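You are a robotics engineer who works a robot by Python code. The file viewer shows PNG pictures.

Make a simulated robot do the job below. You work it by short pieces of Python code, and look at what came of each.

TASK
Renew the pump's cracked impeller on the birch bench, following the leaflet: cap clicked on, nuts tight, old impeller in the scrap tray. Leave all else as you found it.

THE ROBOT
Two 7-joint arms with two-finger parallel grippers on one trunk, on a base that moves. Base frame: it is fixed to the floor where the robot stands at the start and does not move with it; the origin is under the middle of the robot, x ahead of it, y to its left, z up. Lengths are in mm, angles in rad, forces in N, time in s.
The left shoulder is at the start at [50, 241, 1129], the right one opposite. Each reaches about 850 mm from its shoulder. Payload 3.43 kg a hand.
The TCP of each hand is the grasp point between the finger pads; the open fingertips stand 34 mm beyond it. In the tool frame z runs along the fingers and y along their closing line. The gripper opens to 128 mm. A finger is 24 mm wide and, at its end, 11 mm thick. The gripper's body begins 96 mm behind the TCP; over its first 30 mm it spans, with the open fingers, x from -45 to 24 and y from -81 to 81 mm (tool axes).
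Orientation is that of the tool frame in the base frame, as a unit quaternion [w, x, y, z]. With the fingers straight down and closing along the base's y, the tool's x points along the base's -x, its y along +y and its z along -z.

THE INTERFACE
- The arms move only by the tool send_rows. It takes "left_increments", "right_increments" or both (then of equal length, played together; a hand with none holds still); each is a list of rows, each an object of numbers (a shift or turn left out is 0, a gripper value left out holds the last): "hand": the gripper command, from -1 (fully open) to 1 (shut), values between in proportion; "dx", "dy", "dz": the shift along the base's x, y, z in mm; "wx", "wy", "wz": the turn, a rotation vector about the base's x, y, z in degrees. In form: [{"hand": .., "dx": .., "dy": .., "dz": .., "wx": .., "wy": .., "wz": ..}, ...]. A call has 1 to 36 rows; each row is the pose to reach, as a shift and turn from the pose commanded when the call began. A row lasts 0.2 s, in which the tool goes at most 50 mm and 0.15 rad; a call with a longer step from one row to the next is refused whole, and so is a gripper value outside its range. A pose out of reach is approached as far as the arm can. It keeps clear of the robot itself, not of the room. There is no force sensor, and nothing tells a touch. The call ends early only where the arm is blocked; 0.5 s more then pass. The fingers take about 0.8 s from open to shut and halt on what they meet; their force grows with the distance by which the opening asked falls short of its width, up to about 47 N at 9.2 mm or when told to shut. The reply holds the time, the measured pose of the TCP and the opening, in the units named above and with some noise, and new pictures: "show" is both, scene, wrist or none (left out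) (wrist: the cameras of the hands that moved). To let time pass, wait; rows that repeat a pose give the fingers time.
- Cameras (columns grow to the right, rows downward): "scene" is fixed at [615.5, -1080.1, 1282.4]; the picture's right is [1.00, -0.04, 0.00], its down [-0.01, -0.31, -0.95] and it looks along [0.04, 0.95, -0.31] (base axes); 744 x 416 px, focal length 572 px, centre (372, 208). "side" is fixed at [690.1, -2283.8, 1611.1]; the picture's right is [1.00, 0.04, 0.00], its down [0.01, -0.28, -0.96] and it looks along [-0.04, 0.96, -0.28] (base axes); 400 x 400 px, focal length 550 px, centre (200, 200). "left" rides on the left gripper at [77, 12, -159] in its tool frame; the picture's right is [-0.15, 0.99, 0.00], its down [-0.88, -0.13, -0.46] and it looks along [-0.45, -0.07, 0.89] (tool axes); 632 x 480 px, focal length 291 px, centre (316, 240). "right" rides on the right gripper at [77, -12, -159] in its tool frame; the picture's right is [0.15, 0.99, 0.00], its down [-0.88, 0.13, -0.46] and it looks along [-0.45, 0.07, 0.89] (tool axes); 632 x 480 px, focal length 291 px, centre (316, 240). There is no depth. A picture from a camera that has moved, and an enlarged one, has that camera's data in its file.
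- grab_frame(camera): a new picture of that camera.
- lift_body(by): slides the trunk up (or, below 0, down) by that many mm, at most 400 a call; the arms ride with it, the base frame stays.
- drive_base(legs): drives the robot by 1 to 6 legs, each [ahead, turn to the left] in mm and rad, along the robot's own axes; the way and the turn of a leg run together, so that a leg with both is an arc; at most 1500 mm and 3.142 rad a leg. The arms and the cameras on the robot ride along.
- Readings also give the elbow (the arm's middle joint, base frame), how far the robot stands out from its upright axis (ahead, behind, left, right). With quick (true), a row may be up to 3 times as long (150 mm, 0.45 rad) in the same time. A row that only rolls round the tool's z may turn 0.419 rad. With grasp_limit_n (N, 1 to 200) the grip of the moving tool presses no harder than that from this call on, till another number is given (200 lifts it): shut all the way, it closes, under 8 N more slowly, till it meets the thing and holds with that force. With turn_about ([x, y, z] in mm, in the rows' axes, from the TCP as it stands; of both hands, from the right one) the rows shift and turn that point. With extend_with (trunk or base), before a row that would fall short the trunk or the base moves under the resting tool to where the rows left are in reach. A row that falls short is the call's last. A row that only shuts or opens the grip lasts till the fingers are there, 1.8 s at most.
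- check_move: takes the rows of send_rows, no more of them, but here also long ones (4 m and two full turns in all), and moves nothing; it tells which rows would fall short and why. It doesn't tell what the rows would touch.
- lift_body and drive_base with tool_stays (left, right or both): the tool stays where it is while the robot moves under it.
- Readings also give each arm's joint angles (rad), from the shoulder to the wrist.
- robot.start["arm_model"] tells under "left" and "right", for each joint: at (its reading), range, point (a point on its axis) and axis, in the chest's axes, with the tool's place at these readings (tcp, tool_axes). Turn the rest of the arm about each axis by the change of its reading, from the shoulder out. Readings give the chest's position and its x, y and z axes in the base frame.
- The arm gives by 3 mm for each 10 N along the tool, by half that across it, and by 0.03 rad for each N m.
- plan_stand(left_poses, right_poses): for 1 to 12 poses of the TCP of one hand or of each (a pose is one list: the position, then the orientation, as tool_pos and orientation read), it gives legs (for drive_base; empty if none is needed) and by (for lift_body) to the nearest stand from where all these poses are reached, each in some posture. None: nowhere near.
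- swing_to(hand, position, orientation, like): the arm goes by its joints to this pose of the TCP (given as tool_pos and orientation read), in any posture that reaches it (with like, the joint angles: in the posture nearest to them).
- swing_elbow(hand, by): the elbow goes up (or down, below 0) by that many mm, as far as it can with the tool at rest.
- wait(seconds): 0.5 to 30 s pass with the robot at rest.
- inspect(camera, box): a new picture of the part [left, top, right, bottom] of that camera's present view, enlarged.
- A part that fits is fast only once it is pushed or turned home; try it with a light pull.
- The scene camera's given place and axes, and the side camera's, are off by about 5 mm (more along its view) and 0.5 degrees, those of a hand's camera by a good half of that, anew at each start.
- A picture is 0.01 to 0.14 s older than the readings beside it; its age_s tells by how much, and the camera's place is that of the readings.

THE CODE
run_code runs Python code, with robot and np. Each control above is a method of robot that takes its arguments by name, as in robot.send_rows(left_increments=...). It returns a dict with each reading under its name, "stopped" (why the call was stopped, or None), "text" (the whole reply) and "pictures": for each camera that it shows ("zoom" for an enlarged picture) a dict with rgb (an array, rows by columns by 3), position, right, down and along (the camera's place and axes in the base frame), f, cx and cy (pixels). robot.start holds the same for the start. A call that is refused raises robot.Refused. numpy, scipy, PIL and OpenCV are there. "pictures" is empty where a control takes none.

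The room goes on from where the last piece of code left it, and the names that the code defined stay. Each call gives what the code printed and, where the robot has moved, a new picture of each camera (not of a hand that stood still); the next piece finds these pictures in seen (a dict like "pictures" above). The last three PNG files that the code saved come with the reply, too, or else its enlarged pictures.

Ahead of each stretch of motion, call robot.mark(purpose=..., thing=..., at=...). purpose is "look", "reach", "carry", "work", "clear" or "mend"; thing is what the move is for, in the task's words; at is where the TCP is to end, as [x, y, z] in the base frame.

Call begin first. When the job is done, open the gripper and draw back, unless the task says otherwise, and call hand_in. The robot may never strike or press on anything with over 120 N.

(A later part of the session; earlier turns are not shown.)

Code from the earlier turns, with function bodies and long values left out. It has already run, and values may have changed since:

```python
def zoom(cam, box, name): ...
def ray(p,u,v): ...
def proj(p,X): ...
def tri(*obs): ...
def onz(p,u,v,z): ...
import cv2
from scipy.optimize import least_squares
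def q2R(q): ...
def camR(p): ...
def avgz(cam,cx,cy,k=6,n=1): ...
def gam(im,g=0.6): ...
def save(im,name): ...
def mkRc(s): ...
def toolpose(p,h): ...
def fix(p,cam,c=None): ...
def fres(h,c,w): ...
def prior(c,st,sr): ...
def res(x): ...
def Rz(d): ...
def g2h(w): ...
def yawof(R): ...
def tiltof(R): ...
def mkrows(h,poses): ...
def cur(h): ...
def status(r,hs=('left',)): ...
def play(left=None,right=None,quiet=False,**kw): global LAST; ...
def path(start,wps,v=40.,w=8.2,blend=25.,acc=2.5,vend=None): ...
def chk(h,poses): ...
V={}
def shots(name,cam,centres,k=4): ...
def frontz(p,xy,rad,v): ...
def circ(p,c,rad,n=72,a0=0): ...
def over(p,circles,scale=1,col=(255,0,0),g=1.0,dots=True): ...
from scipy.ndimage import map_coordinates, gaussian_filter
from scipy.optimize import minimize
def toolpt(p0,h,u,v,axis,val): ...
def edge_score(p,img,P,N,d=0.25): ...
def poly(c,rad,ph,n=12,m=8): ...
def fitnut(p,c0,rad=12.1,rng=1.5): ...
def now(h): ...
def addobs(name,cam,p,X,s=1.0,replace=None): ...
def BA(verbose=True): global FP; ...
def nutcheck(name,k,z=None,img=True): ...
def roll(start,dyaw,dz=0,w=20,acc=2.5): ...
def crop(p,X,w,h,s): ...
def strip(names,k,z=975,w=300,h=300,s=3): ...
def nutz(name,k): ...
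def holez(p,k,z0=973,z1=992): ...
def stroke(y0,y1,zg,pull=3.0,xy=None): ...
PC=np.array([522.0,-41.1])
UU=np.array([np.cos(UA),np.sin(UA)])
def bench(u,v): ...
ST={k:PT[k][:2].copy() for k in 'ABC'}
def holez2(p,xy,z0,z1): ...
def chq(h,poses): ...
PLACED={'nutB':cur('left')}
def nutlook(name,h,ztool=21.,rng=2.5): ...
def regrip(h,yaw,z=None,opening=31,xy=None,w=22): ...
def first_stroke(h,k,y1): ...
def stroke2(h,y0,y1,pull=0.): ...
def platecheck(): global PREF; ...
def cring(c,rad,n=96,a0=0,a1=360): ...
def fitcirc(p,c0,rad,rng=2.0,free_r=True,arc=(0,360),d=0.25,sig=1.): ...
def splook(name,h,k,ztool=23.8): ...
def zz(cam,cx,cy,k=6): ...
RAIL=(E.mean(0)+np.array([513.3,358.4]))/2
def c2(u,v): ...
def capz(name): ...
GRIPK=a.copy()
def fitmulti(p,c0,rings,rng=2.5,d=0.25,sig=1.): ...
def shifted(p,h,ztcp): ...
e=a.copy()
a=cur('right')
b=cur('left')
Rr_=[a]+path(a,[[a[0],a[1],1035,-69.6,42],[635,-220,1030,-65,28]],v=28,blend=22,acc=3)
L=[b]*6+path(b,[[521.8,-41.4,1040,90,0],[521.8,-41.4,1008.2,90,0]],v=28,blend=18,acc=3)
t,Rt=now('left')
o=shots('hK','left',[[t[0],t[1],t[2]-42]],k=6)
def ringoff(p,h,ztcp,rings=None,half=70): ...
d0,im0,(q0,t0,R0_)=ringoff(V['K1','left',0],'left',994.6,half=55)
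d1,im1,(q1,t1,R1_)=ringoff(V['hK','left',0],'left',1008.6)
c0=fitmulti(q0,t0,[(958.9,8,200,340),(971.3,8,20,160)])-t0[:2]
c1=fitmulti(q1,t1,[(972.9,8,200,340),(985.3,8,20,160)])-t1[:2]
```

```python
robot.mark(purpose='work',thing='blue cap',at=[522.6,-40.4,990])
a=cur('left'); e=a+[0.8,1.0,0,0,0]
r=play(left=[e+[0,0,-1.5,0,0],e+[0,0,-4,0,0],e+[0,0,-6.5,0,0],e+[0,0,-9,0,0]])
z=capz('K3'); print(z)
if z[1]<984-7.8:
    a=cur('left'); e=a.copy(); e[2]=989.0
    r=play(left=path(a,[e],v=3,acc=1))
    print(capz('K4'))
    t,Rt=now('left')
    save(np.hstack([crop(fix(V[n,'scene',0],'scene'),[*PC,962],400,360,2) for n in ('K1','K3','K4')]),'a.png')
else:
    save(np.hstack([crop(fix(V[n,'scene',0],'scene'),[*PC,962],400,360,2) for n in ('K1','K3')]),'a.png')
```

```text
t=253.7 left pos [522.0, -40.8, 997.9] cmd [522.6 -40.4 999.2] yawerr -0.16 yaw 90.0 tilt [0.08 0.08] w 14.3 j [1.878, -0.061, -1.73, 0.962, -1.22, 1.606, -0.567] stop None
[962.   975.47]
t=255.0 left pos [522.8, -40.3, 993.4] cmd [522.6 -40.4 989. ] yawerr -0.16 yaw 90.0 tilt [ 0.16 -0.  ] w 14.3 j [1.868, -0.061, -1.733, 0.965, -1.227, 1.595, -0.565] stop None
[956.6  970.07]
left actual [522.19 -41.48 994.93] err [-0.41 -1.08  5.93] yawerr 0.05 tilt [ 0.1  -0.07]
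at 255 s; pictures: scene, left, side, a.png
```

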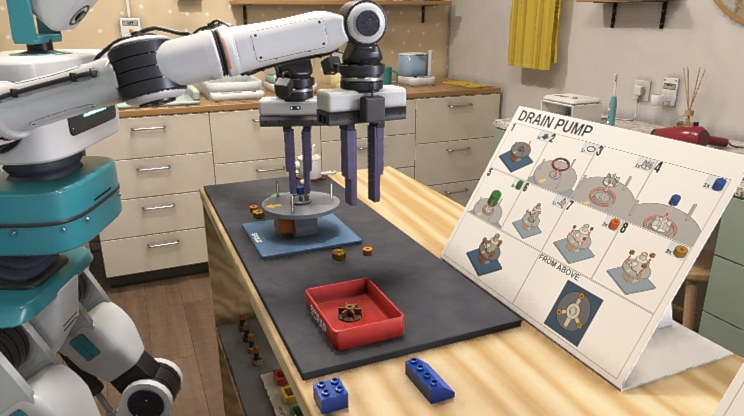

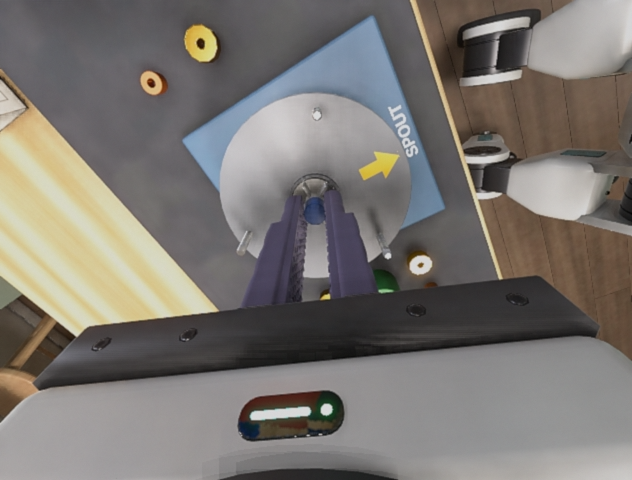

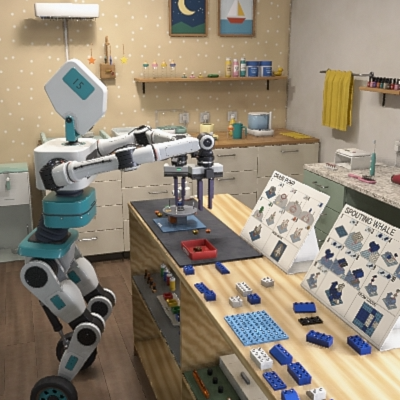

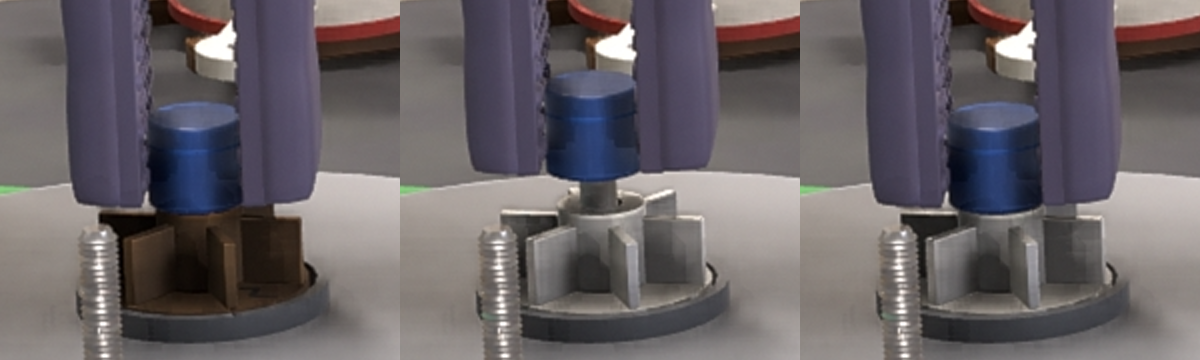

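```python
a=cur('left'); e=a.copy(); e[2]=997.0
r=play(left=[a+[0,0,3,0,0],a+[0,0,6,0,0],e])
print(capz('K5')); t,Rt=now('left')
```

```text
t=255.7 left pos [523.0, -40.2, 993.4] cmd [522.6 -40.4 997. ] yawerr 0.00 yaw 90.0 tilt [-0.16  0.  ] w 14.3 j [1.868, -0.061, -1.731, 0.96, -1.223, 1.6, -0.571] stop None
[956.57 970.1 ]
left actual [522.52 -40.07 994.15] err [-0.08  0.33 -2.85] yawerr -0.14 tilt [-0.17 -0.01]
at 256 s; pictures: scene, side, 432_zoom.png
```

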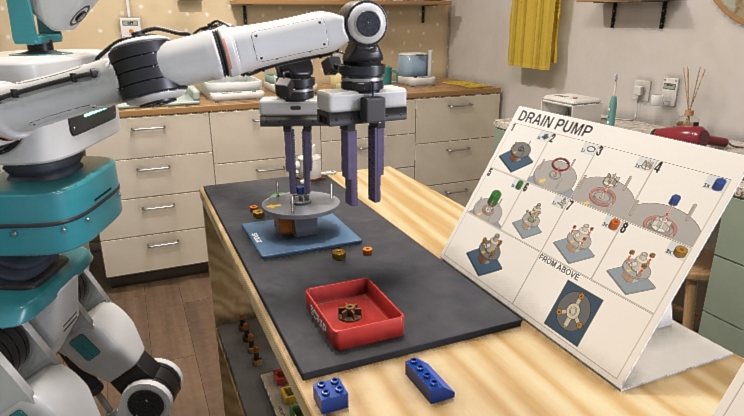

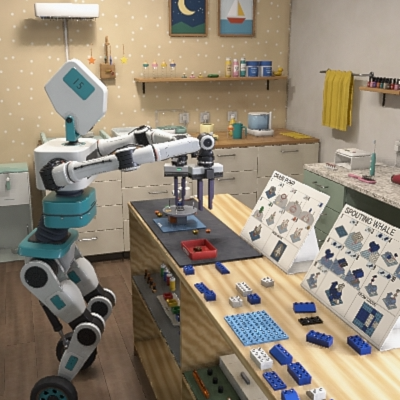

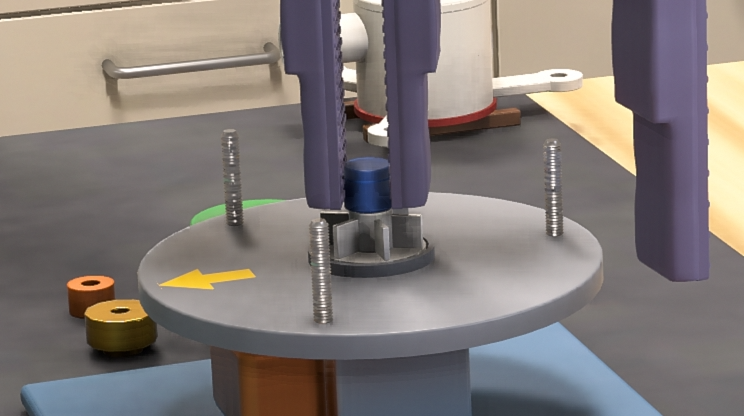

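```python
a=cur('left'); a[2]=994.2; o_=a.copy(); o_[4]=32
s=PLACED['S'].copy(); s[2]=924.8; s[4]=62
robot.mark(purpose='reach',thing='green strainer',at=list(s[:3]))
rows=[a,o_]+path(o_,[[a[0],a[1],1035,86,34],[480,70,1025,45,62],[s[0],s[1],975,22,62],s],v=24,blend=[15,35,20],acc=3)
r=play(left=rows)
print('cap',capz('K6'))
t,Rt=now('left'); z=t[2]-11.7
o=shots('gS2','left',[[t[0],t[1],z]],k=3.6); p=fix(o[0],'left')
x=fitcirc(p,[t[0],t[1],z],24.2,rng=2.5,d=.4); d=np.r_[x[:2],z]-t; print(x,d,Rt.T@d)
save(np.hstack([over(p,[([x[0],x[1],z],x[2],36)])[32:448,80:552],crop(fix(V['K6','scene',0],'scene'),[*PC,958],460,416,2.5)]),'a.png')
```

```text
t=259.8 left pos [470.1, 100.5, 924.9] cmd [469.6  99.4 924.8] yawerr 0.23 yaw 20.5 tilt [-0.07 -0.25] w 61.6 j [1.738, 0.482, -1.698, 1.649, -1.424, 1.508, -1.627] stop None
cap [956.57 974.63]
left actual [469.51  99.29 924.68] err [-0.08 -0.16 -0.12] yawerr 0.26 tilt [-0.05 -0.19]
[468.52  99.38  23.82] [ -0.99   0.09 -11.7 ] [ 0.87  0.47 11.7 ]
at 260 s; pictures: scene, left, side, a.png
```

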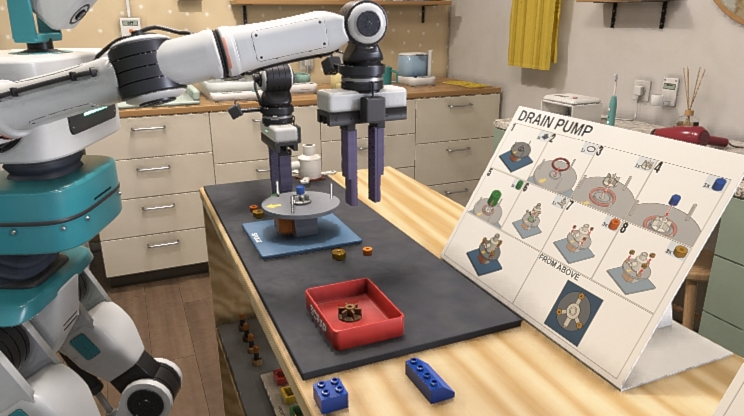

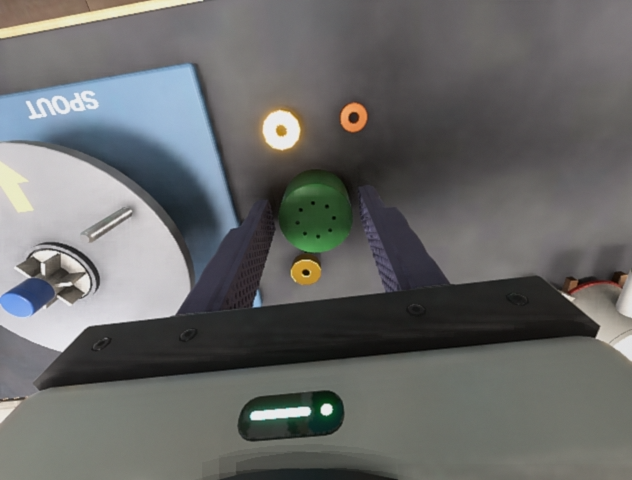

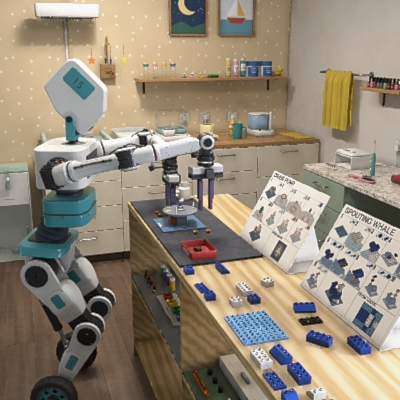

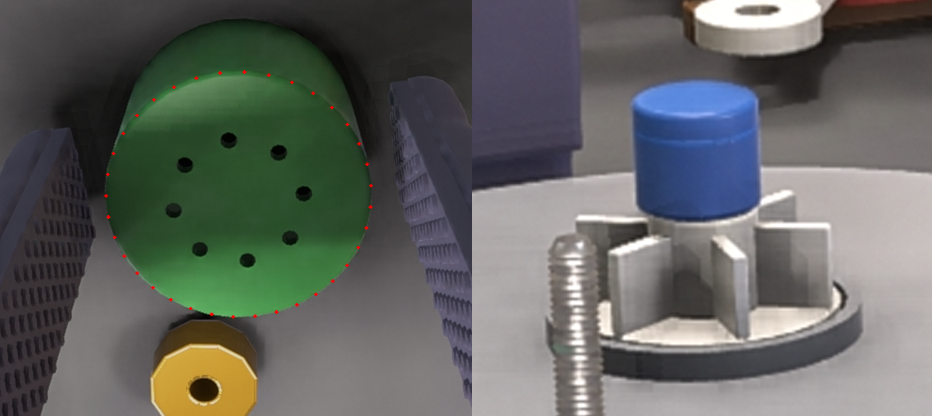

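```python
def discfit(p,h,R=73.0,zd=940.3,zguess=None):
    """pump centre minus TCP (world axes), from the disc's rim; camera height free"""
    q=fix(p,h); t,Rt=toolpose(p,h); sc=p['f']/290.6
    def mk(sig,d):
        img=gaussian_filter(p['rgb'].astype(float),(sig,sig,0))
        return lambda x:-edge_score(q,img,*cring(x,R,240),d=d).mean()
    f=mk(1.2*sc,1.0); x=np.array([PC[0],PC[1],zd])
    G=[(f(x+[i,j,k]),x+[i,j,k]) for i in (-2,-1,0,1,2) for j in(-2,-1,0,1,2) for k in (-4,-2,0,2,4)]
    x=min(G,key=lambda a:a[0])[1]
    for f in (f,mk(.6*sc**.5,.45)):
        x=minimize(f,x,method='Nelder-Mead',options=dict(initial_simplex=np.vstack([x,x+np.diag([.3,.3,.6])]),xatol=.01,fatol=1e-5)).x
    return x-t,x
for n,h,zc in (('gS','left',991),('gH','left',1039.5),('gK','left',994.6),('K1','left',994.6),('hK','left',1008.6),('gO','right',981),('hN','right',1013),('hN3','right',982.8)):
    d,x=discfit(V[n,h],h); print(n,d,'tcp z est',(940.3-d[2]).round(2),zc)
a=cur('left'); a[4]=0
robot.mark(purpose='carry',thing='green strainer',at=[522,-41.4,991])
rows=[a]+path(a,[[a[0],a[1],1040,20.5,0],[522.2,-41.0,1058,20.5,0],[522.2,-41.0,1001,20.5,0]],v=22,blend=[35,20],acc=3.5)
r=play(left=rows,grasp_limit_n=15)
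t,Rt=now('left')
o=shots('hS','left',[[*PC,941]],k=2.2); o2=shots('hS','scene',[[*PC,958]],k=6); o3=shots('hS3','left',[[t[0],t[1],t[2]-11.7]],k=3.6)
print(discfit(V['hS','left'],'left')[0],discfit(o[0],'left')[0])
z=t[2]-11.7; x=fitcirc(fix(o3[0],'left'),[t[0],t[1],z],24.2,rng=2.5,d=.4); print('strainer rel tcp',x[:2]-t[:2],x[2])
save(np.hstack([o[0]['rgb'][32:448,60:572],crop(fix(o2[0],'scene'),[*PC,958],560,416,2)]),'a.png')
```

```text
gS [ -0.09   0.43 -50.28] tcp z est 990.58 991
gH [ -0.25   0.02 -97.51] tcp z est 1037.81 1039.5
gK [ -0.    -0.71 -52.59] tcp z est 992.89 994.6
K1 [  0.03  -0.92 -52.79] tcp z est 993.09 994.6
hK [  0.72   0.21 -66.77] tcp z est 1007.07 1008.6
gO [  0.01   0.65 -39.23] tcp z est 979.53 981
hN [  0.79  -0.09 -71.84] tcp z est 1012.14 1013
hN3 [  0.21  -1.81 -41.23] tcp z est 981.53 982.8
t=265.2 left pos [521.8, -39.7, 1000.1] cmd [ 522.2  -41.  1001. ] yawerr 0.23 yaw 20.5 tilt [-0.07 -0.25] w 48.3 j [1.82, -0.051, -1.625, 0.965, -1.326, 1.655, -1.759] stop None
left actual [ 521.28  -39.53 1000.18] err [-0.92  1.47 -0.82] yawerr 0.31 tilt [-0.06 -0.19]
[ -0.26  -1.57 -59.1 ] [ -0.27  -1.65 -59.28]
strainer rel tcp [-1.23 -0.29] 23.910984033783514
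at 265 s; pictures: scene, left, side, a.png
```

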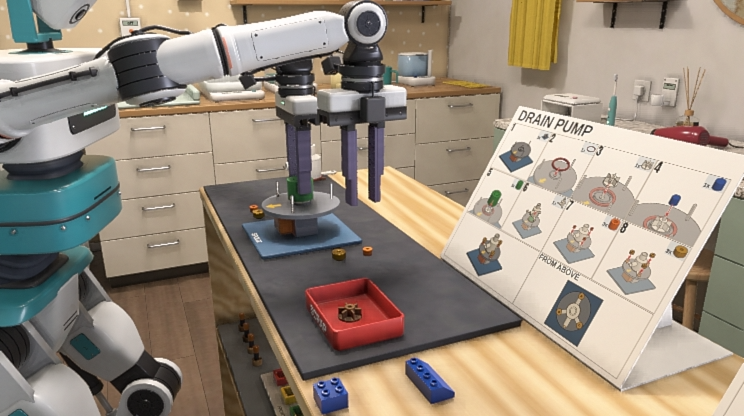

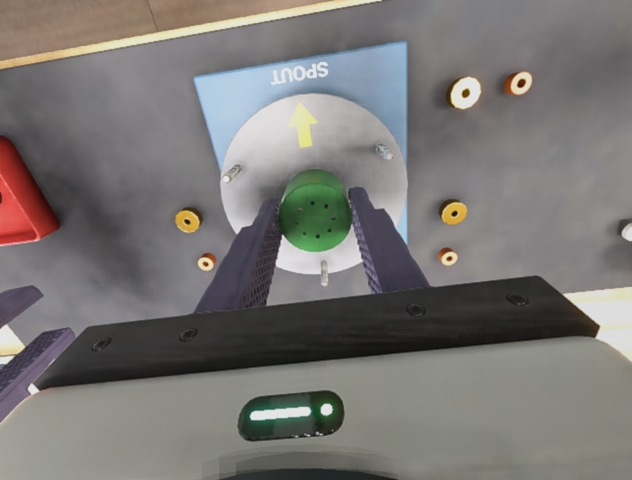

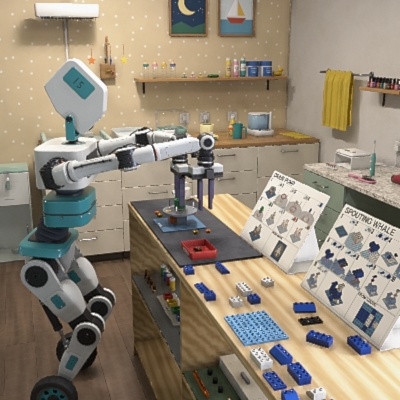

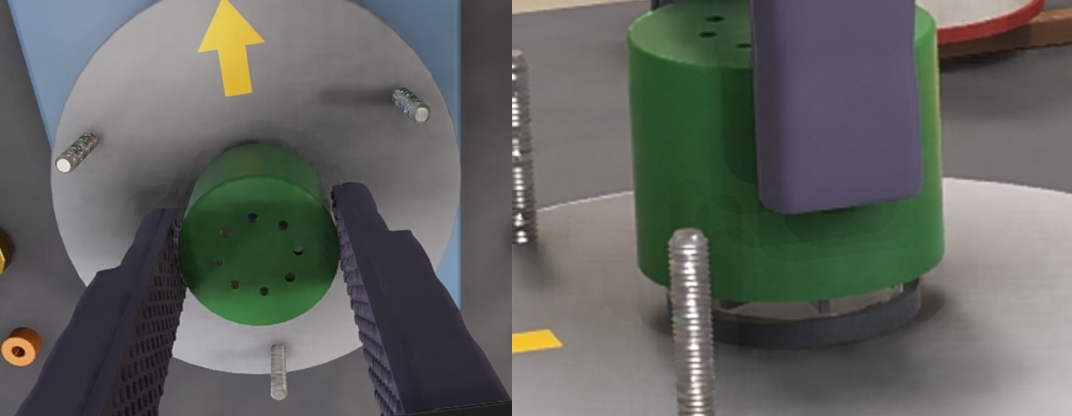

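```python
a=cur('left'); e=a+[0.3,-1.5,0,0,0]
r=play(left=[e+[0,0,-1,0,0],e+[0,0,-3,0,0],e+[0,0,-6,0,0],e+[0,0,-9,0,0],e+[0,0,-10.3,0,0]])
o=shots('hS2','left',[[*PC,941]],k=2.2); o2=shots('hS2','scene',[[*PC,958]],k=6)
print(discfit(o[0],'left')[0])
save(np.hstack([crop(fix(V[n,'scene',0],'scene'),[*PC,958],460,416,2) for n in ('gS','hS2')]),'a.png')
```

```text
t=266.4 left pos [522.4, -41.9, 992.2] cmd [522.5 -42.5 990.7] yawerr 0.23 yaw 20.5 tilt [-0.07 -0.25] w 48.3 j [1.806, -0.058, -1.632, 0.962, -1.333, 1.641, -1.758] stop None
[ -1.04   0.96 -50.88]
at 266 s; pictures: scene, left, side, a.png
```

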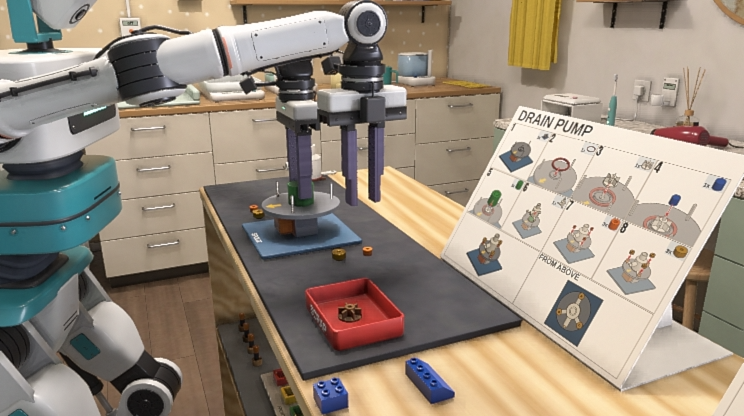

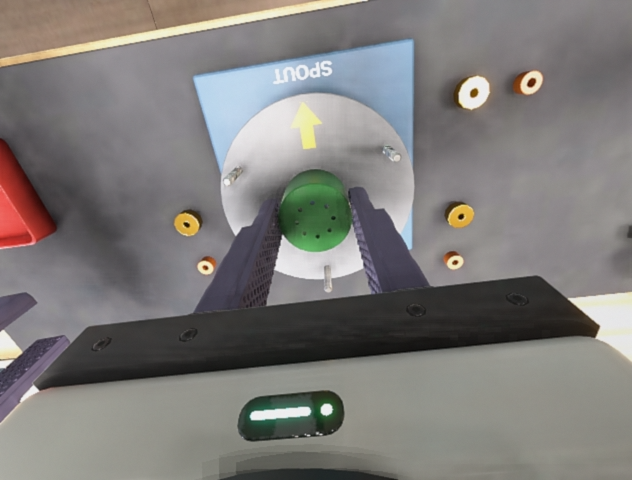

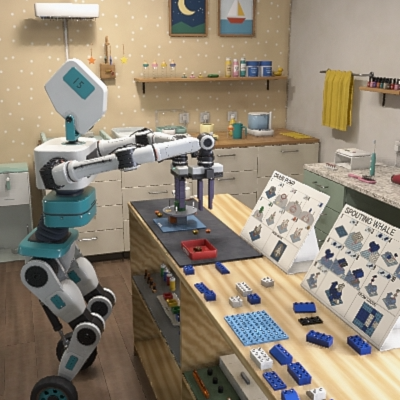

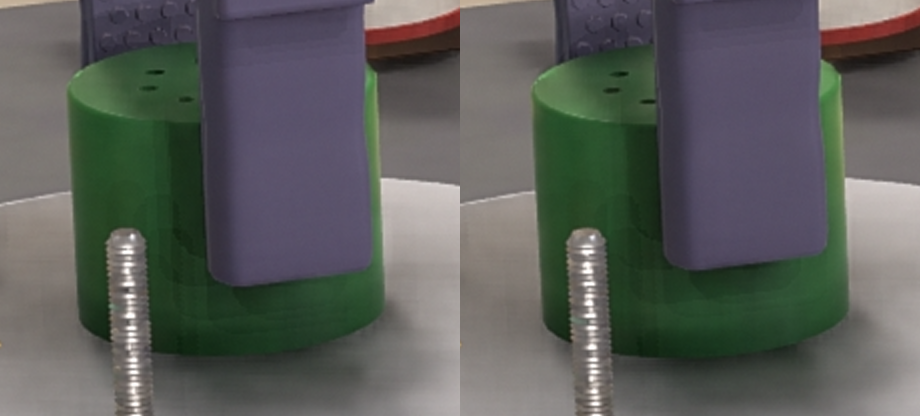

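```python
a=cur('left'); e=a+[-0.55,1.1,0,0,0]
r=play(left=[e+[0,0,1.2,0,0],e+[0,0,0.3,0,0]])
o=shots('hS4','left',[[*PC,941]],k=2.2); o2=shots('hS4','scene',[[*PC,958]],k=6)
print(discfit(o[0],'left')[0])
save(np.hstack([crop(fix(V[n,'scene',0],'scene'),[*PC,958],460,416,2) for n in ('gS','hS4')]),'a.png')
```

```text
t=267.0 left pos [521.1, -40.1, 990.5] cmd [522.  -41.4 991. ] yawerr 0.23 yaw 20.5 tilt [-0.07 -0.25] w 48.3 j [1.806, -0.051, -1.63, 0.974, -1.333, 1.641, -1.752] stop None
[  0.    -0.03 -50.84]
at 267 s; pictures: scene, side, a.png
```

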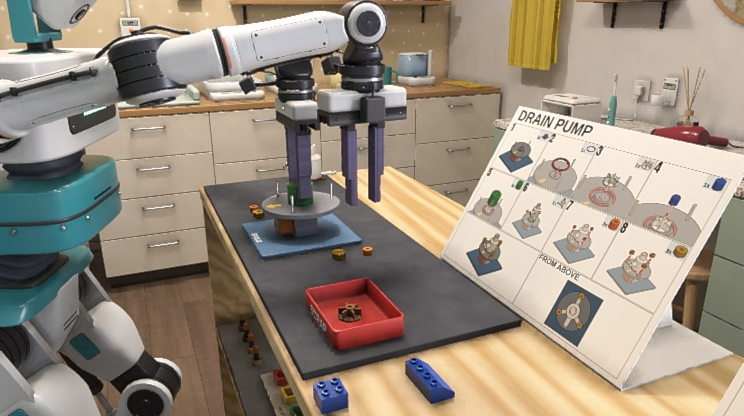

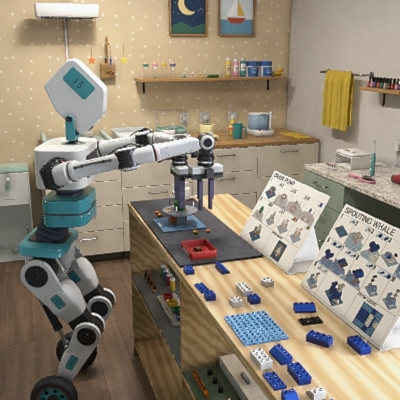

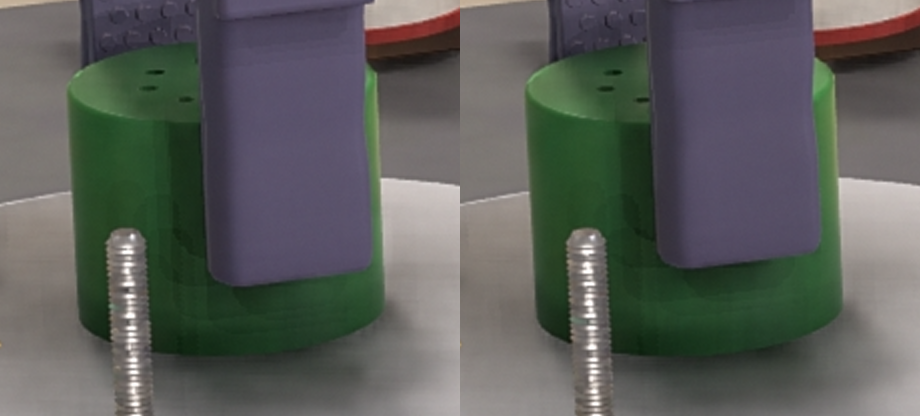

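```python
a=cur('left'); a[4]=60; s=PLACED['H'].copy(); s[2]=979.5; s[4]=46
robot.mark(purpose='reach',thing='pump housing',at=list(s[:3]))
rows=[a]+path(a,[[a[0],a[1],1045,20.5,60],[518,150,1045,20.5,46],[s[0],s[1],1035,20.5,46],s],v=32,blend=[20,40,22],acc=3)
r=play(left=rows,grasp_limit_n=40)
t,Rt=now('left'); z=t[2]-13.4
o=shots('gH2','left',[[t[0],t[1],z]],k=6); p=fix(o[0],'left')
x=fitcirc(p,[t[0],t[1],z],16,rng=2.5); d=np.r_[x[:2],z]-t; print(x,d,Rt.T@d)
o2=shots('gH2','scene',[[*PC,958]],k=6); o3=shots('gH3','left',[[t[0],t[1],t[2]-90]],k=2.6)
save(np.hstack([o3[0]['rgb'][32:448],crop(fix(o2[0],'scene'),[*PC,965],560,416,1.4)]),'a.png')
```

```text
t=271.8 left pos [514.0, 359.4, 979.3] cmd [513.5 359.  979.5] yawerr 0.01 yaw 20.5 tilt [0.11 0.02] w 46.4 j [1.834, 0.948, -1.686, 1.435, -1.433, 1.689, -2.297] stop None
left actual [512.53 359.55 981.28] err [-0.95  0.51  1.78] yawerr 0.12 tilt [0.05 0.04]
[511.48 359.14  15.61] [ -1.05  -0.41 -13.4 ] [ 1.14 -0.02 13.4 ]
at 272 s; pictures: scene, left, side, a.png
```

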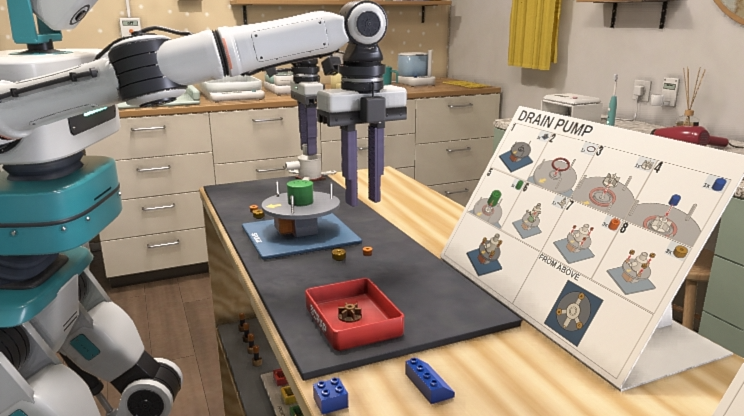

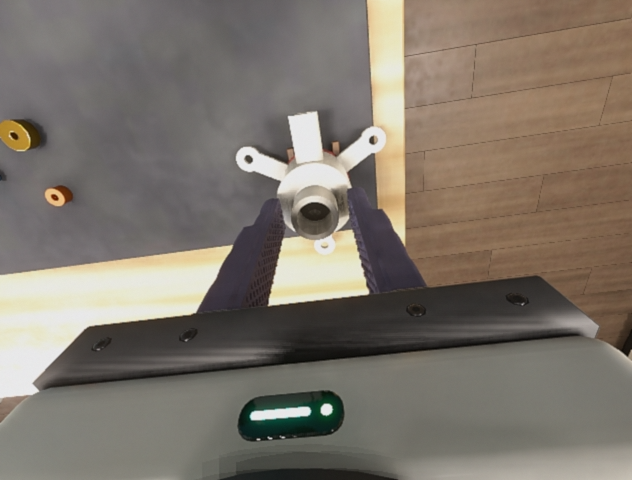

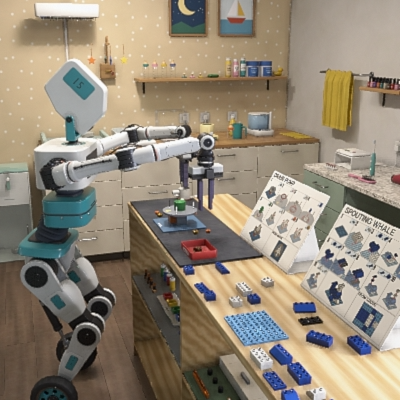

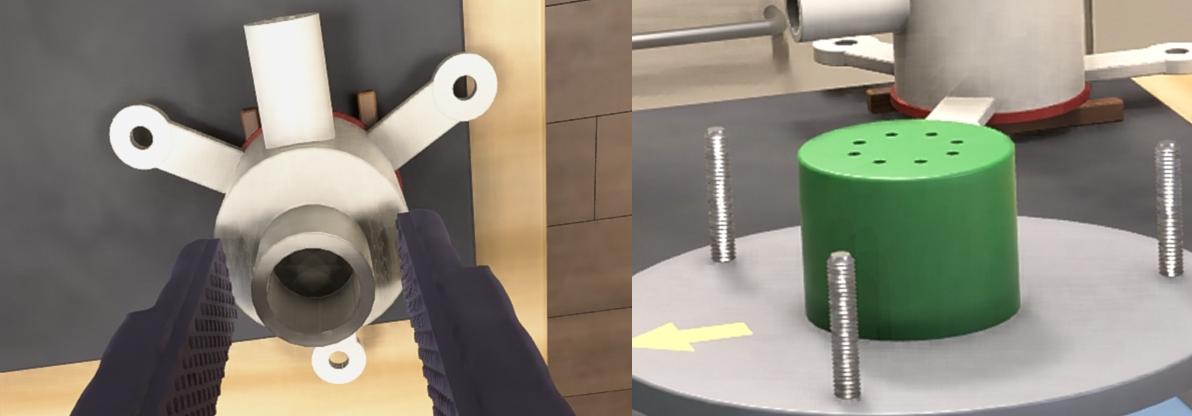

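```python
def redz(name,xy):
    p=shots(name,'scene',[[*xy,900]] if xy is RAIL else [[*xy,965]],k=6)[0]; pf=fix(p,'scene'); zs_=np.arange(870,1030,0.1)
    a=np.radians(-45); uv=proj(pf,np.stack([np.full_like(zs_,xy[0]+31*np.cos(a)),np.full_like(zs_,xy[1]+31*np.sin(a)),zs_],1))-.5
    b=[map_coordinates(p['rgb'][...,c].astype(float),[uv[:,1],uv[:,0]],order=1) for c in range(3)]
    red=(b[0]>2.3*b[1])&(b[0]>50)&(np.abs(b[1]-b[2])<14); zb=zs_[red]
    return (zb.min().round(1),zb.max().round(1)) if len(zb) else None
print('gasket on rails',redz('r0',RAIL))
a=cur('left'); a[4]=0
robot.mark(purpose='carry',thing='pump housing',at=[522,-41.4,1040])
r=play(left=[a]+path(a,[a+[0,0,18,0,0]],v=9,acc=1.5))
g=redz('r1',RAIL); print('lifted',g)
if g is not None and g[0]>892:
    a=cur('left')
    r=play(left=path(a,[[a[0],a[1]-10,1060,20.5,0],[519,130,1110,20.5,0],[522,-41.2,1108,20.5,0],[522,-41.2,1082,20.5,0]],v=24,blend=[30,50,14],acc=4))
    t,Rt=now('left')
    o=shots('hH','left',[[*PC,960]],k=2.2); o2=shots('hH','scene',[[*PC,975]],k=5.5)
    print(discfit(o[0],'left')[0])
    save(np.hstack([o[0]['rgb'][32:448,60:572],o2[0]['rgb']]),'a.png')
else:
    save(V['r1','scene',0]['rgb'],'a.png')
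```

```text
gasket on rails (np.float64(881.3), np.float64(883.8))
t=274.0 left pos [514.0, 359.8, 997.3] cmd [513.5 359.  997.5] yawerr 0.01 yaw 20.5 tilt [0.11 0.02] w 30.7 j [1.861, 0.939, -1.67, 1.417, -1.422, 1.73, -2.3] stop None
lifted (np.float64(899.8), np.float64(902.1))
t=279.1 left pos [522.7, -39.5, 1081.3] cmd [ 522.   -41.2 1082. ] yawerr 0.12 yaw 20.5 tilt [ 0.13 -0.09] w 30.7 j [1.976, -0.131, -1.639, 0.763, -1.204, 1.777, -1.864] stop None
left actual [ 522.62  -42.14 1081.76] err [ 0.62 -0.94 -0.24] yawerr 0.08 tilt [ 0.05 -0.01]
[  -1.42   -1.12 -139.73]
at 279 s; pictures: scene, left, side, a.png
```

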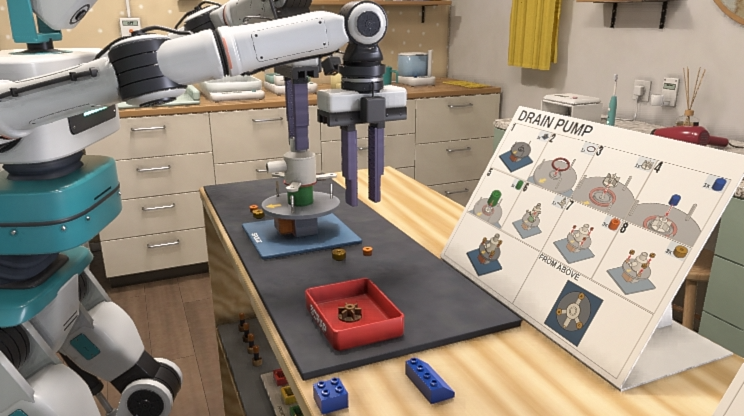

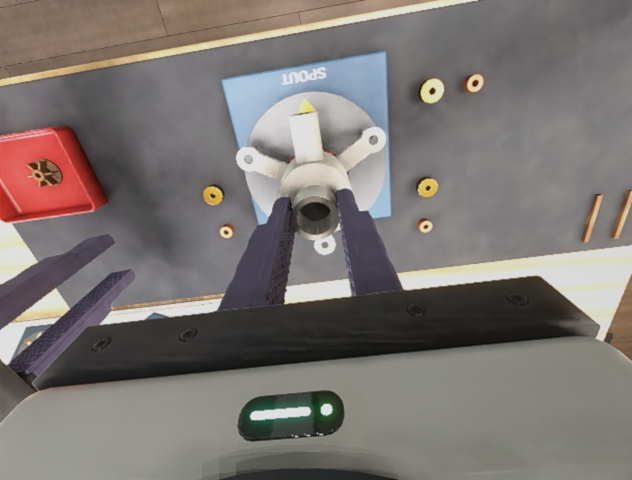

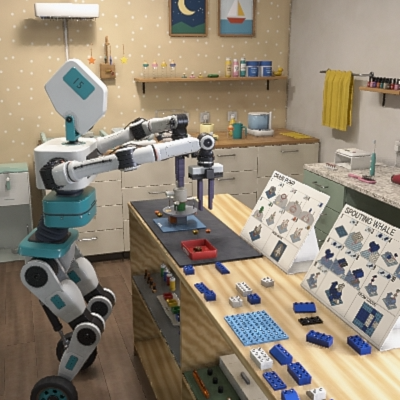

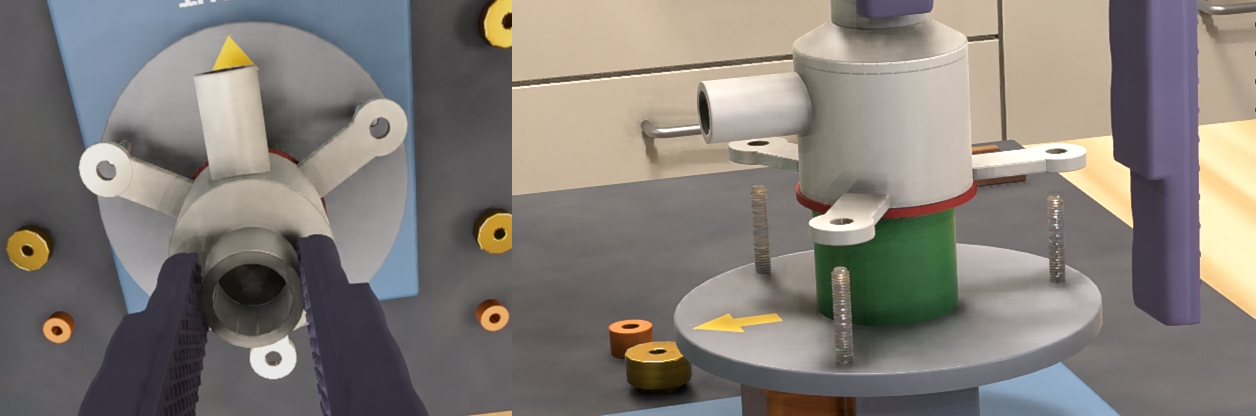

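```python
ANG={'A':-99.55,'B':140.45,'C':20.45}
def lugfit(name,zt=93.):
    t,Rt=now('left'); z=t[2]-zt; U={k:np.array([np.cos(np.radians(a)),np.sin(np.radians(a))]) for k,a in ANG.items()}
    o=shots(name,'left',[[*(t[:2]+62*U[k]),z] for k in 'ABC'],k=6); rays=[];ims=[]
    for k,p in zip('ABC',o):
        q=fix(p,'left'); c=fitmulti(q,t[:2]+62*U[k],[(z,3.8,0,360),(z,10.3,ANG[k]-120,ANG[k]+120)],rng=3,d=.3)
        rays.append((q,proj(q,[*c,z]))); ims.append(crop(dict(q,rgb=over(q,[([*c,z],3.8,12),([*c,z],10.3,24)])),[*c,z],300,300,1.4))
    def res(x): return np.concatenate([proj(q,[x[0]+62*np.cos(np.radians(ANG[k])+x[3]),x[1]+62*np.sin(np.radians(ANG[k])+x[3]),x[2]])-uv for k,(q,uv) in zip('ABC',rays)])
    s=least_squares(res,[t[0],t[1],z,0],x_scale=[1,1,1,.01])
    print('housing rel tcp',s.x[:3]-t,'yaw %.2f'%np.degrees(s.x[3]),'res px',s.fun.round(1))
    return s.x[:3]-t,np.degrees(s.x[3]),np.hstack(ims)
hh,hy,im=lugfit('lH'); save(im,'a.png')
# arrow direction in the same picture
t,Rt=toolpose(V['hH','left',0],'left'); dd,xx=discfit(V['hH','left',0],'left'); print('disc rel tcp',dd)
pa=shots('lHa','left',[[458,-66,941]],k=6)[0]; save(pa['rgb'],'b.png')
ps=fix(V['hH','scene',0],'scene')
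for k,(u,v),(u2,v2) in (('A',(840-512,221),(841-512,269)),('B',(758-512,143),(758-512,187)),('C',(1057-512,151),(1055-512,196))):
    def at(u,v):
        o,d=ray(ps,u,v); return o+d*(ST[k][1]-o[1])/d[1]
    print(k,at(u,v),at(u2,v2))
```

```text
left actual [ 522.62  -42.14 1081.76] err [ 0.62 -0.94 -0.24] yawerr 0.08 tilt [ 0.05 -0.01]
housing rel tcp [  0.03  -0.21 -93.67] yaw 0.42 res px [ 0.5 -0.3 -0.5 -0.3  0.   0.7]
disc rel tcp [  -1.42   -1.12 -139.73]
A [ 512.4  -102.48  989.48] [ 511.88 -102.48  973.12]
B [474.38  -1.29 989.27] [473.4   -1.29 973.04]
C [580.99 -19.48 989.2 ] [579.79 -19.48 972.77]
at 279 s; pictures: a.png, b.png
```

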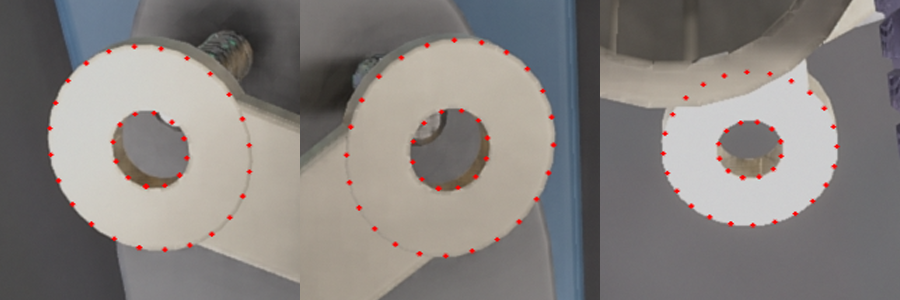

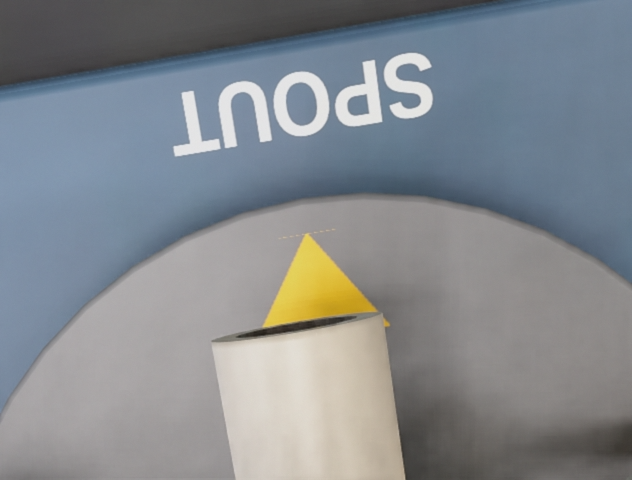

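```python
q=fix(pa,'left'); tip=onz(q,307,234,xx[2]+1.0)[:2]-xx[:2]; print('arrow',np.linalg.norm(tip),np.degrees(np.arctan2(tip[1],tip[0]))+180)
# reference picture with the housing on its studs: lugs A and B and the studs' tips
d0,x0=discfit(V['gH','left'],'left'); t0,R0_=toolpose(V['gH','left'],'left'); C0={};T0={}
for k,i,uv in (('A',1,(284,592-416+90)),('B',2,(954-632,584-416+90))):
    q=fix(V['gH','left',i],'left'); z=x0[2]+8.7
    C0[k]=fitmulti(q,x0[:2]+62*np.array([np.cos(np.radians(ANG[k])),np.sin(np.radians(ANG[k]))]),[(z,10.3,ANG[k]-120,ANG[k]+120)],rng=3,d=.3)
    T0[k]=onz(q,*uv,x0[2]+32.7)[:2]
for D in (C0,T0):
    v=D['B']-D['A']; print(np.linalg.norm(v),np.degrees(np.arctan2(v[1],v[0]))-90,(D['A']+D['B'])/2+31*UU-x0[:2])
print('tool yaw then',yawof(R0_),'now',yawof(Rt))
img=V['gH','left']['rgb'].astype(int); 
```

```text
arrow 68.59949665360872 20.54451833622852
106.49438948585282 20.38133795741176 [-0.29 -0.27]
106.44043591302706 20.62557768055025 [ 0.07 -0.06]
tool yaw then 20.74070930429282 now 20.579075940571734
at 279 s; pictures: none, as the robot has not moved
```

```python
a=cur('left'); e=a+[-1.2,-0.8,0,-0.3,0]
r=play(left=[e,e+[0,0,-2.5,0,0],e+[0,0,-6,0,0],e+[0,0,-8.5,0,0]])
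hh,hy,im=lugfit('lH2')
o=shots('hH2','left',[[*PC,950]],k=2.2); o2=shots('hH2','scene',[[*PC,972]],k=6)
dd,xx=discfit(o[0],'left'); print('disc rel tcp',dd,'need',dd[:2]-hh[:2]+[.2,0])
save(np.vstack([im,cv2.resize(o2[0]['rgb'][60:380],(900,387))]),'a.png')
```

```text
t=280.3 left pos [521.8, -39.4, 1072.0] cmd [ 520.8  -42.  1073.5] yawerr -0.05 yaw 20.2 tilt [0.09 0.13] w 30.7 j [1.965, -0.119, -1.641, 0.799, -1.208, 1.758, -1.854] stop None
left actual [ 521.37  -41.98 1073.72] err [0.57 0.02 0.22] yawerr -0.02 tilt [ 0.1  -0.05]
housing rel tcp [  0.12  -0.32 -93.58] yaw 0.05 res px [ 0.5 -0.3 -0.5 -0.3 -0.   0.7]
disc rel tcp [  -0.19   -0.64 -131.17] need [-0.11 -0.32]
at 280 s; pictures: scene, left, side, a.png
```

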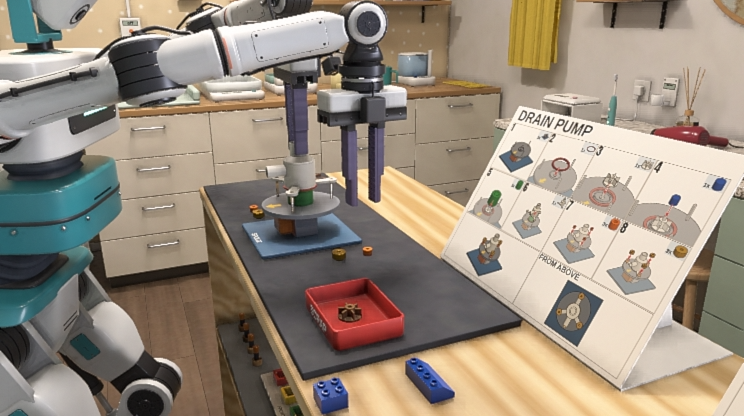

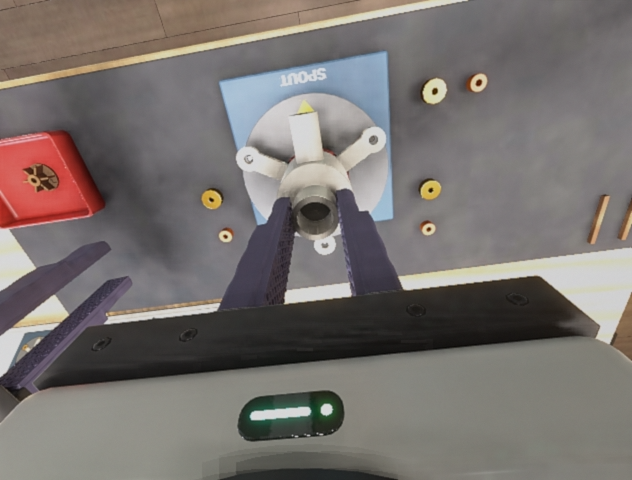

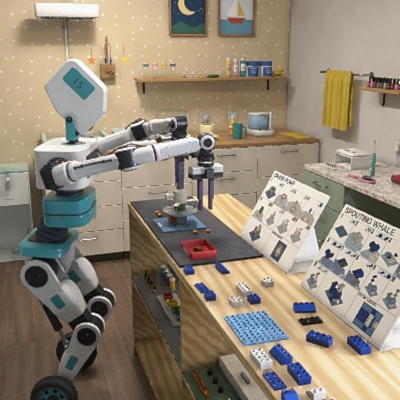

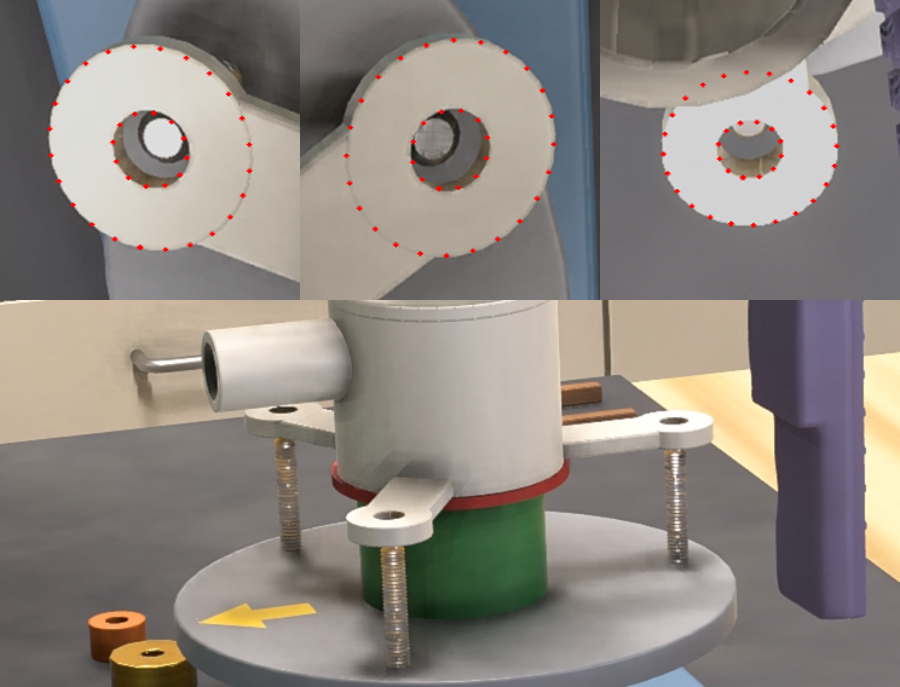

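```python
a=cur('left'); e=a+[0.0,-0.15,-9,0,0]
r=play(left=path(a,[e],v=3.5,acc=1))
o=shots('hH3','left',[[*PC,950]],k=2.2); d1,_=discfit(o[0],'left'); hh,hy,im=lugfit('lH3'); print('disc',d1)
if d1[2]>-123.5 and abs(hh[2]+93.6)<0.7:
    a=cur('left'); e=a.copy(); e[:3]=[521.5,-41.7,1040.2]
    r=play(left=path(a,[e],v=6,acc=1.5))
    o=shots('hH4','left',[[*PC,950]],k=2.2); d1,_=discfit(o[0],'left'); hh,hy,im=lugfit('lH4'); print('disc',d1)
o2=shots('hH4','scene',[[*PC,972]],k=6)
save(np.hstack([crop(fix(V[n,'scene',0],'scene'),[*PC,958],620,360,s) for n,s in (('gH',1.5),('hH4',1.25))]),'a.png')
```

```text
t=281.6 left pos [520.5, -41.4, 1063.6] cmd [ 520.8  -42.2 1064.5] yawerr -0.05 yaw 20.2 tilt [0.09 0.13] w 30.7 j [1.951, -0.11, -1.644, 0.824, -1.215, 1.742, -1.84] stop None
left actual [ 520.4   -42.08 1065.69] err [-0.4   0.07  1.19] yawerr -0.07 tilt [0.07 0.01]
housing rel tcp [  0.1   -0.14 -93.68] yaw -0.03 res px [ 0.4 -0.2 -0.3 -0.3 -0.1  0.6]
disc [   0.51    0.13 -122.8 ]
t=282.9 left pos [521.5, -40.6, 1040.7] cmd [ 521.5  -41.7 1040.2] yawerr -0.05 yaw 20.2 tilt [0.09 0.13] w 30.7 j [1.916, -0.089, -1.66, 0.878, -1.232, 1.7, -1.817] stop None
left actual [ 521.81  -40.74 1042.8 ] err [0.31 0.96 2.6 ] yawerr -0.12 tilt [0.14 0.05]
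housing rel tcp [  0.17  -0.08 -93.86] yaw -0.11 res px [ 0.2  0.1 -0.  -0.2 -0.2  0.1]
disc [  -0.5    -0.29 -100.15]
at 283 s; pictures: scene, left, side, a.png
```

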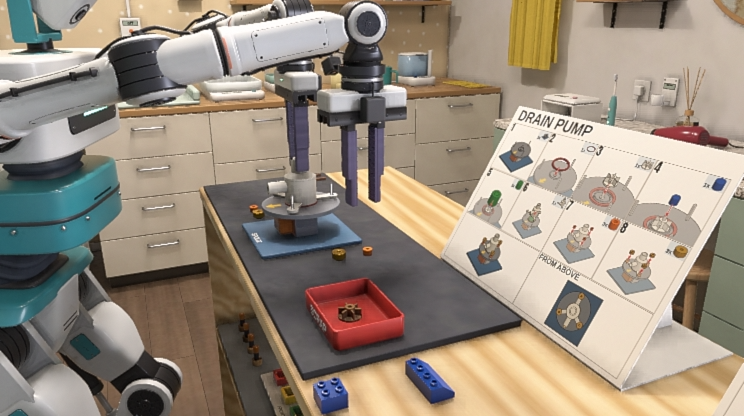

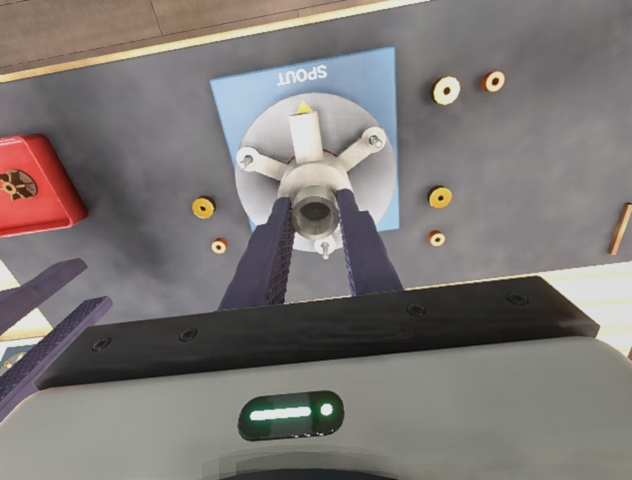

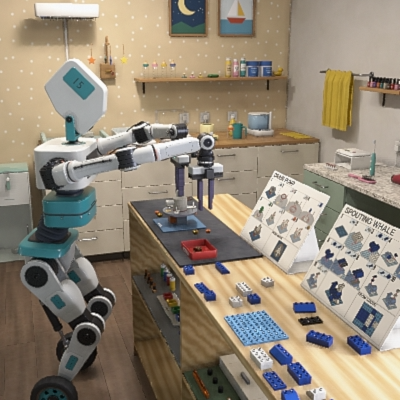

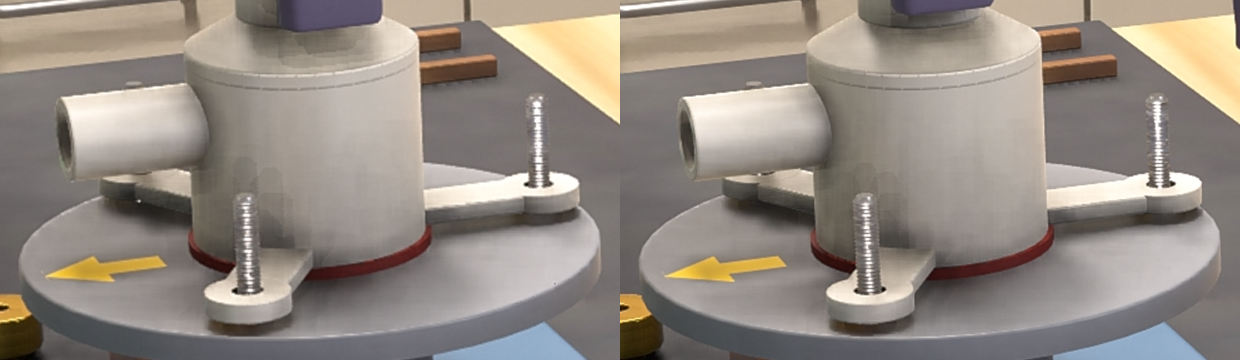

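```python
UK={k:np.array([np.cos(np.radians(a)),np.sin(np.radians(a))]) for k,a in ANG.items()}
SREF={}
for n,h,k in (('sC','left','C'),('sB','left','B'),('sA','right','A')):
    d,x=discfit(V[n,h],h); q=fix(V[n,h,0],h); z=x[2]+1.3
    sp=fitmulti(q,x[:2]+62*UK[k],[(z+19.2,8.4,0,360)],rng=2); tip=fitmulti(q,x[:2]+62*UK[k],[(z+31.6,1.95,0,360)],rng=1.5,d=.15)
    t=toolpose(V[n,h],h)[0]; SREF[k]=(sp-x[:2],tip-x[:2])
    print(k,'disc',d,'spacer-nominal',sp-x[:2]-62*UK[k],'tip-nominal',tip-x[:2]-62*UK[k],'spacer rel tcp',sp-t[:2])
a=cur('left'); a[2]+=0.8; a[4]=46; s=PLACED['spC'].copy(); s[2]=910.5; s[4]=28
robot.mark(purpose='reach',thing='spacer for the far stud',at=list(s[:3]))
o_=cur('left'); o_[4]=46
rows=[o_]+path(o_,[[a[0],a[1],1082,22,46],[560,70,1065,45,28],[s[0],s[1],980,60,28],s],v=28,blend=[16,40,30],acc=3)
r=play(left=rows)
x,d=splook('gsC','left','C')
```

```text
C disc [-57.61 -21.92 -43.2 ] spacer-nominal [-1.1  -0.99] tip-nominal [-0.75 -0.32] spacer rel tcp [-0.62 -1.25]
B disc [ 48.19 -40.63 -42.77] spacer-nominal [ 0.05 -1.08] tip-nominal [ 0.16 -0.65] spacer rel tcp [ 0.44 -2.23]
A disc [ 10.68  60.96 -43.29] spacer-nominal [-0.5  1.2] tip-nominal [0.12 1.  ] spacer rel tcp [-0.11  1.02]
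t=286.9 left pos [577.8, 126.7, 908.8] cmd [577.9 123.8 910.5] yawerr 0.00 yaw 60.0 tilt [-0.11  0.2 ] w 28.0 j [1.738, 0.309, -1.831, 1.105, -1.335, 1.461, -1.333] stop None
left actual [577.41 125.3  910.82] err [-0.49  1.48  0.32] yawerr -0.16 tilt [0.02 0.2 ]
spacer [577.52 123.2    8.32] offset world [ 0.11 -2.1 ] in tool [ 1.84 -1.18 23.79]
at 287 s; pictures: scene, left, side, a.png
```

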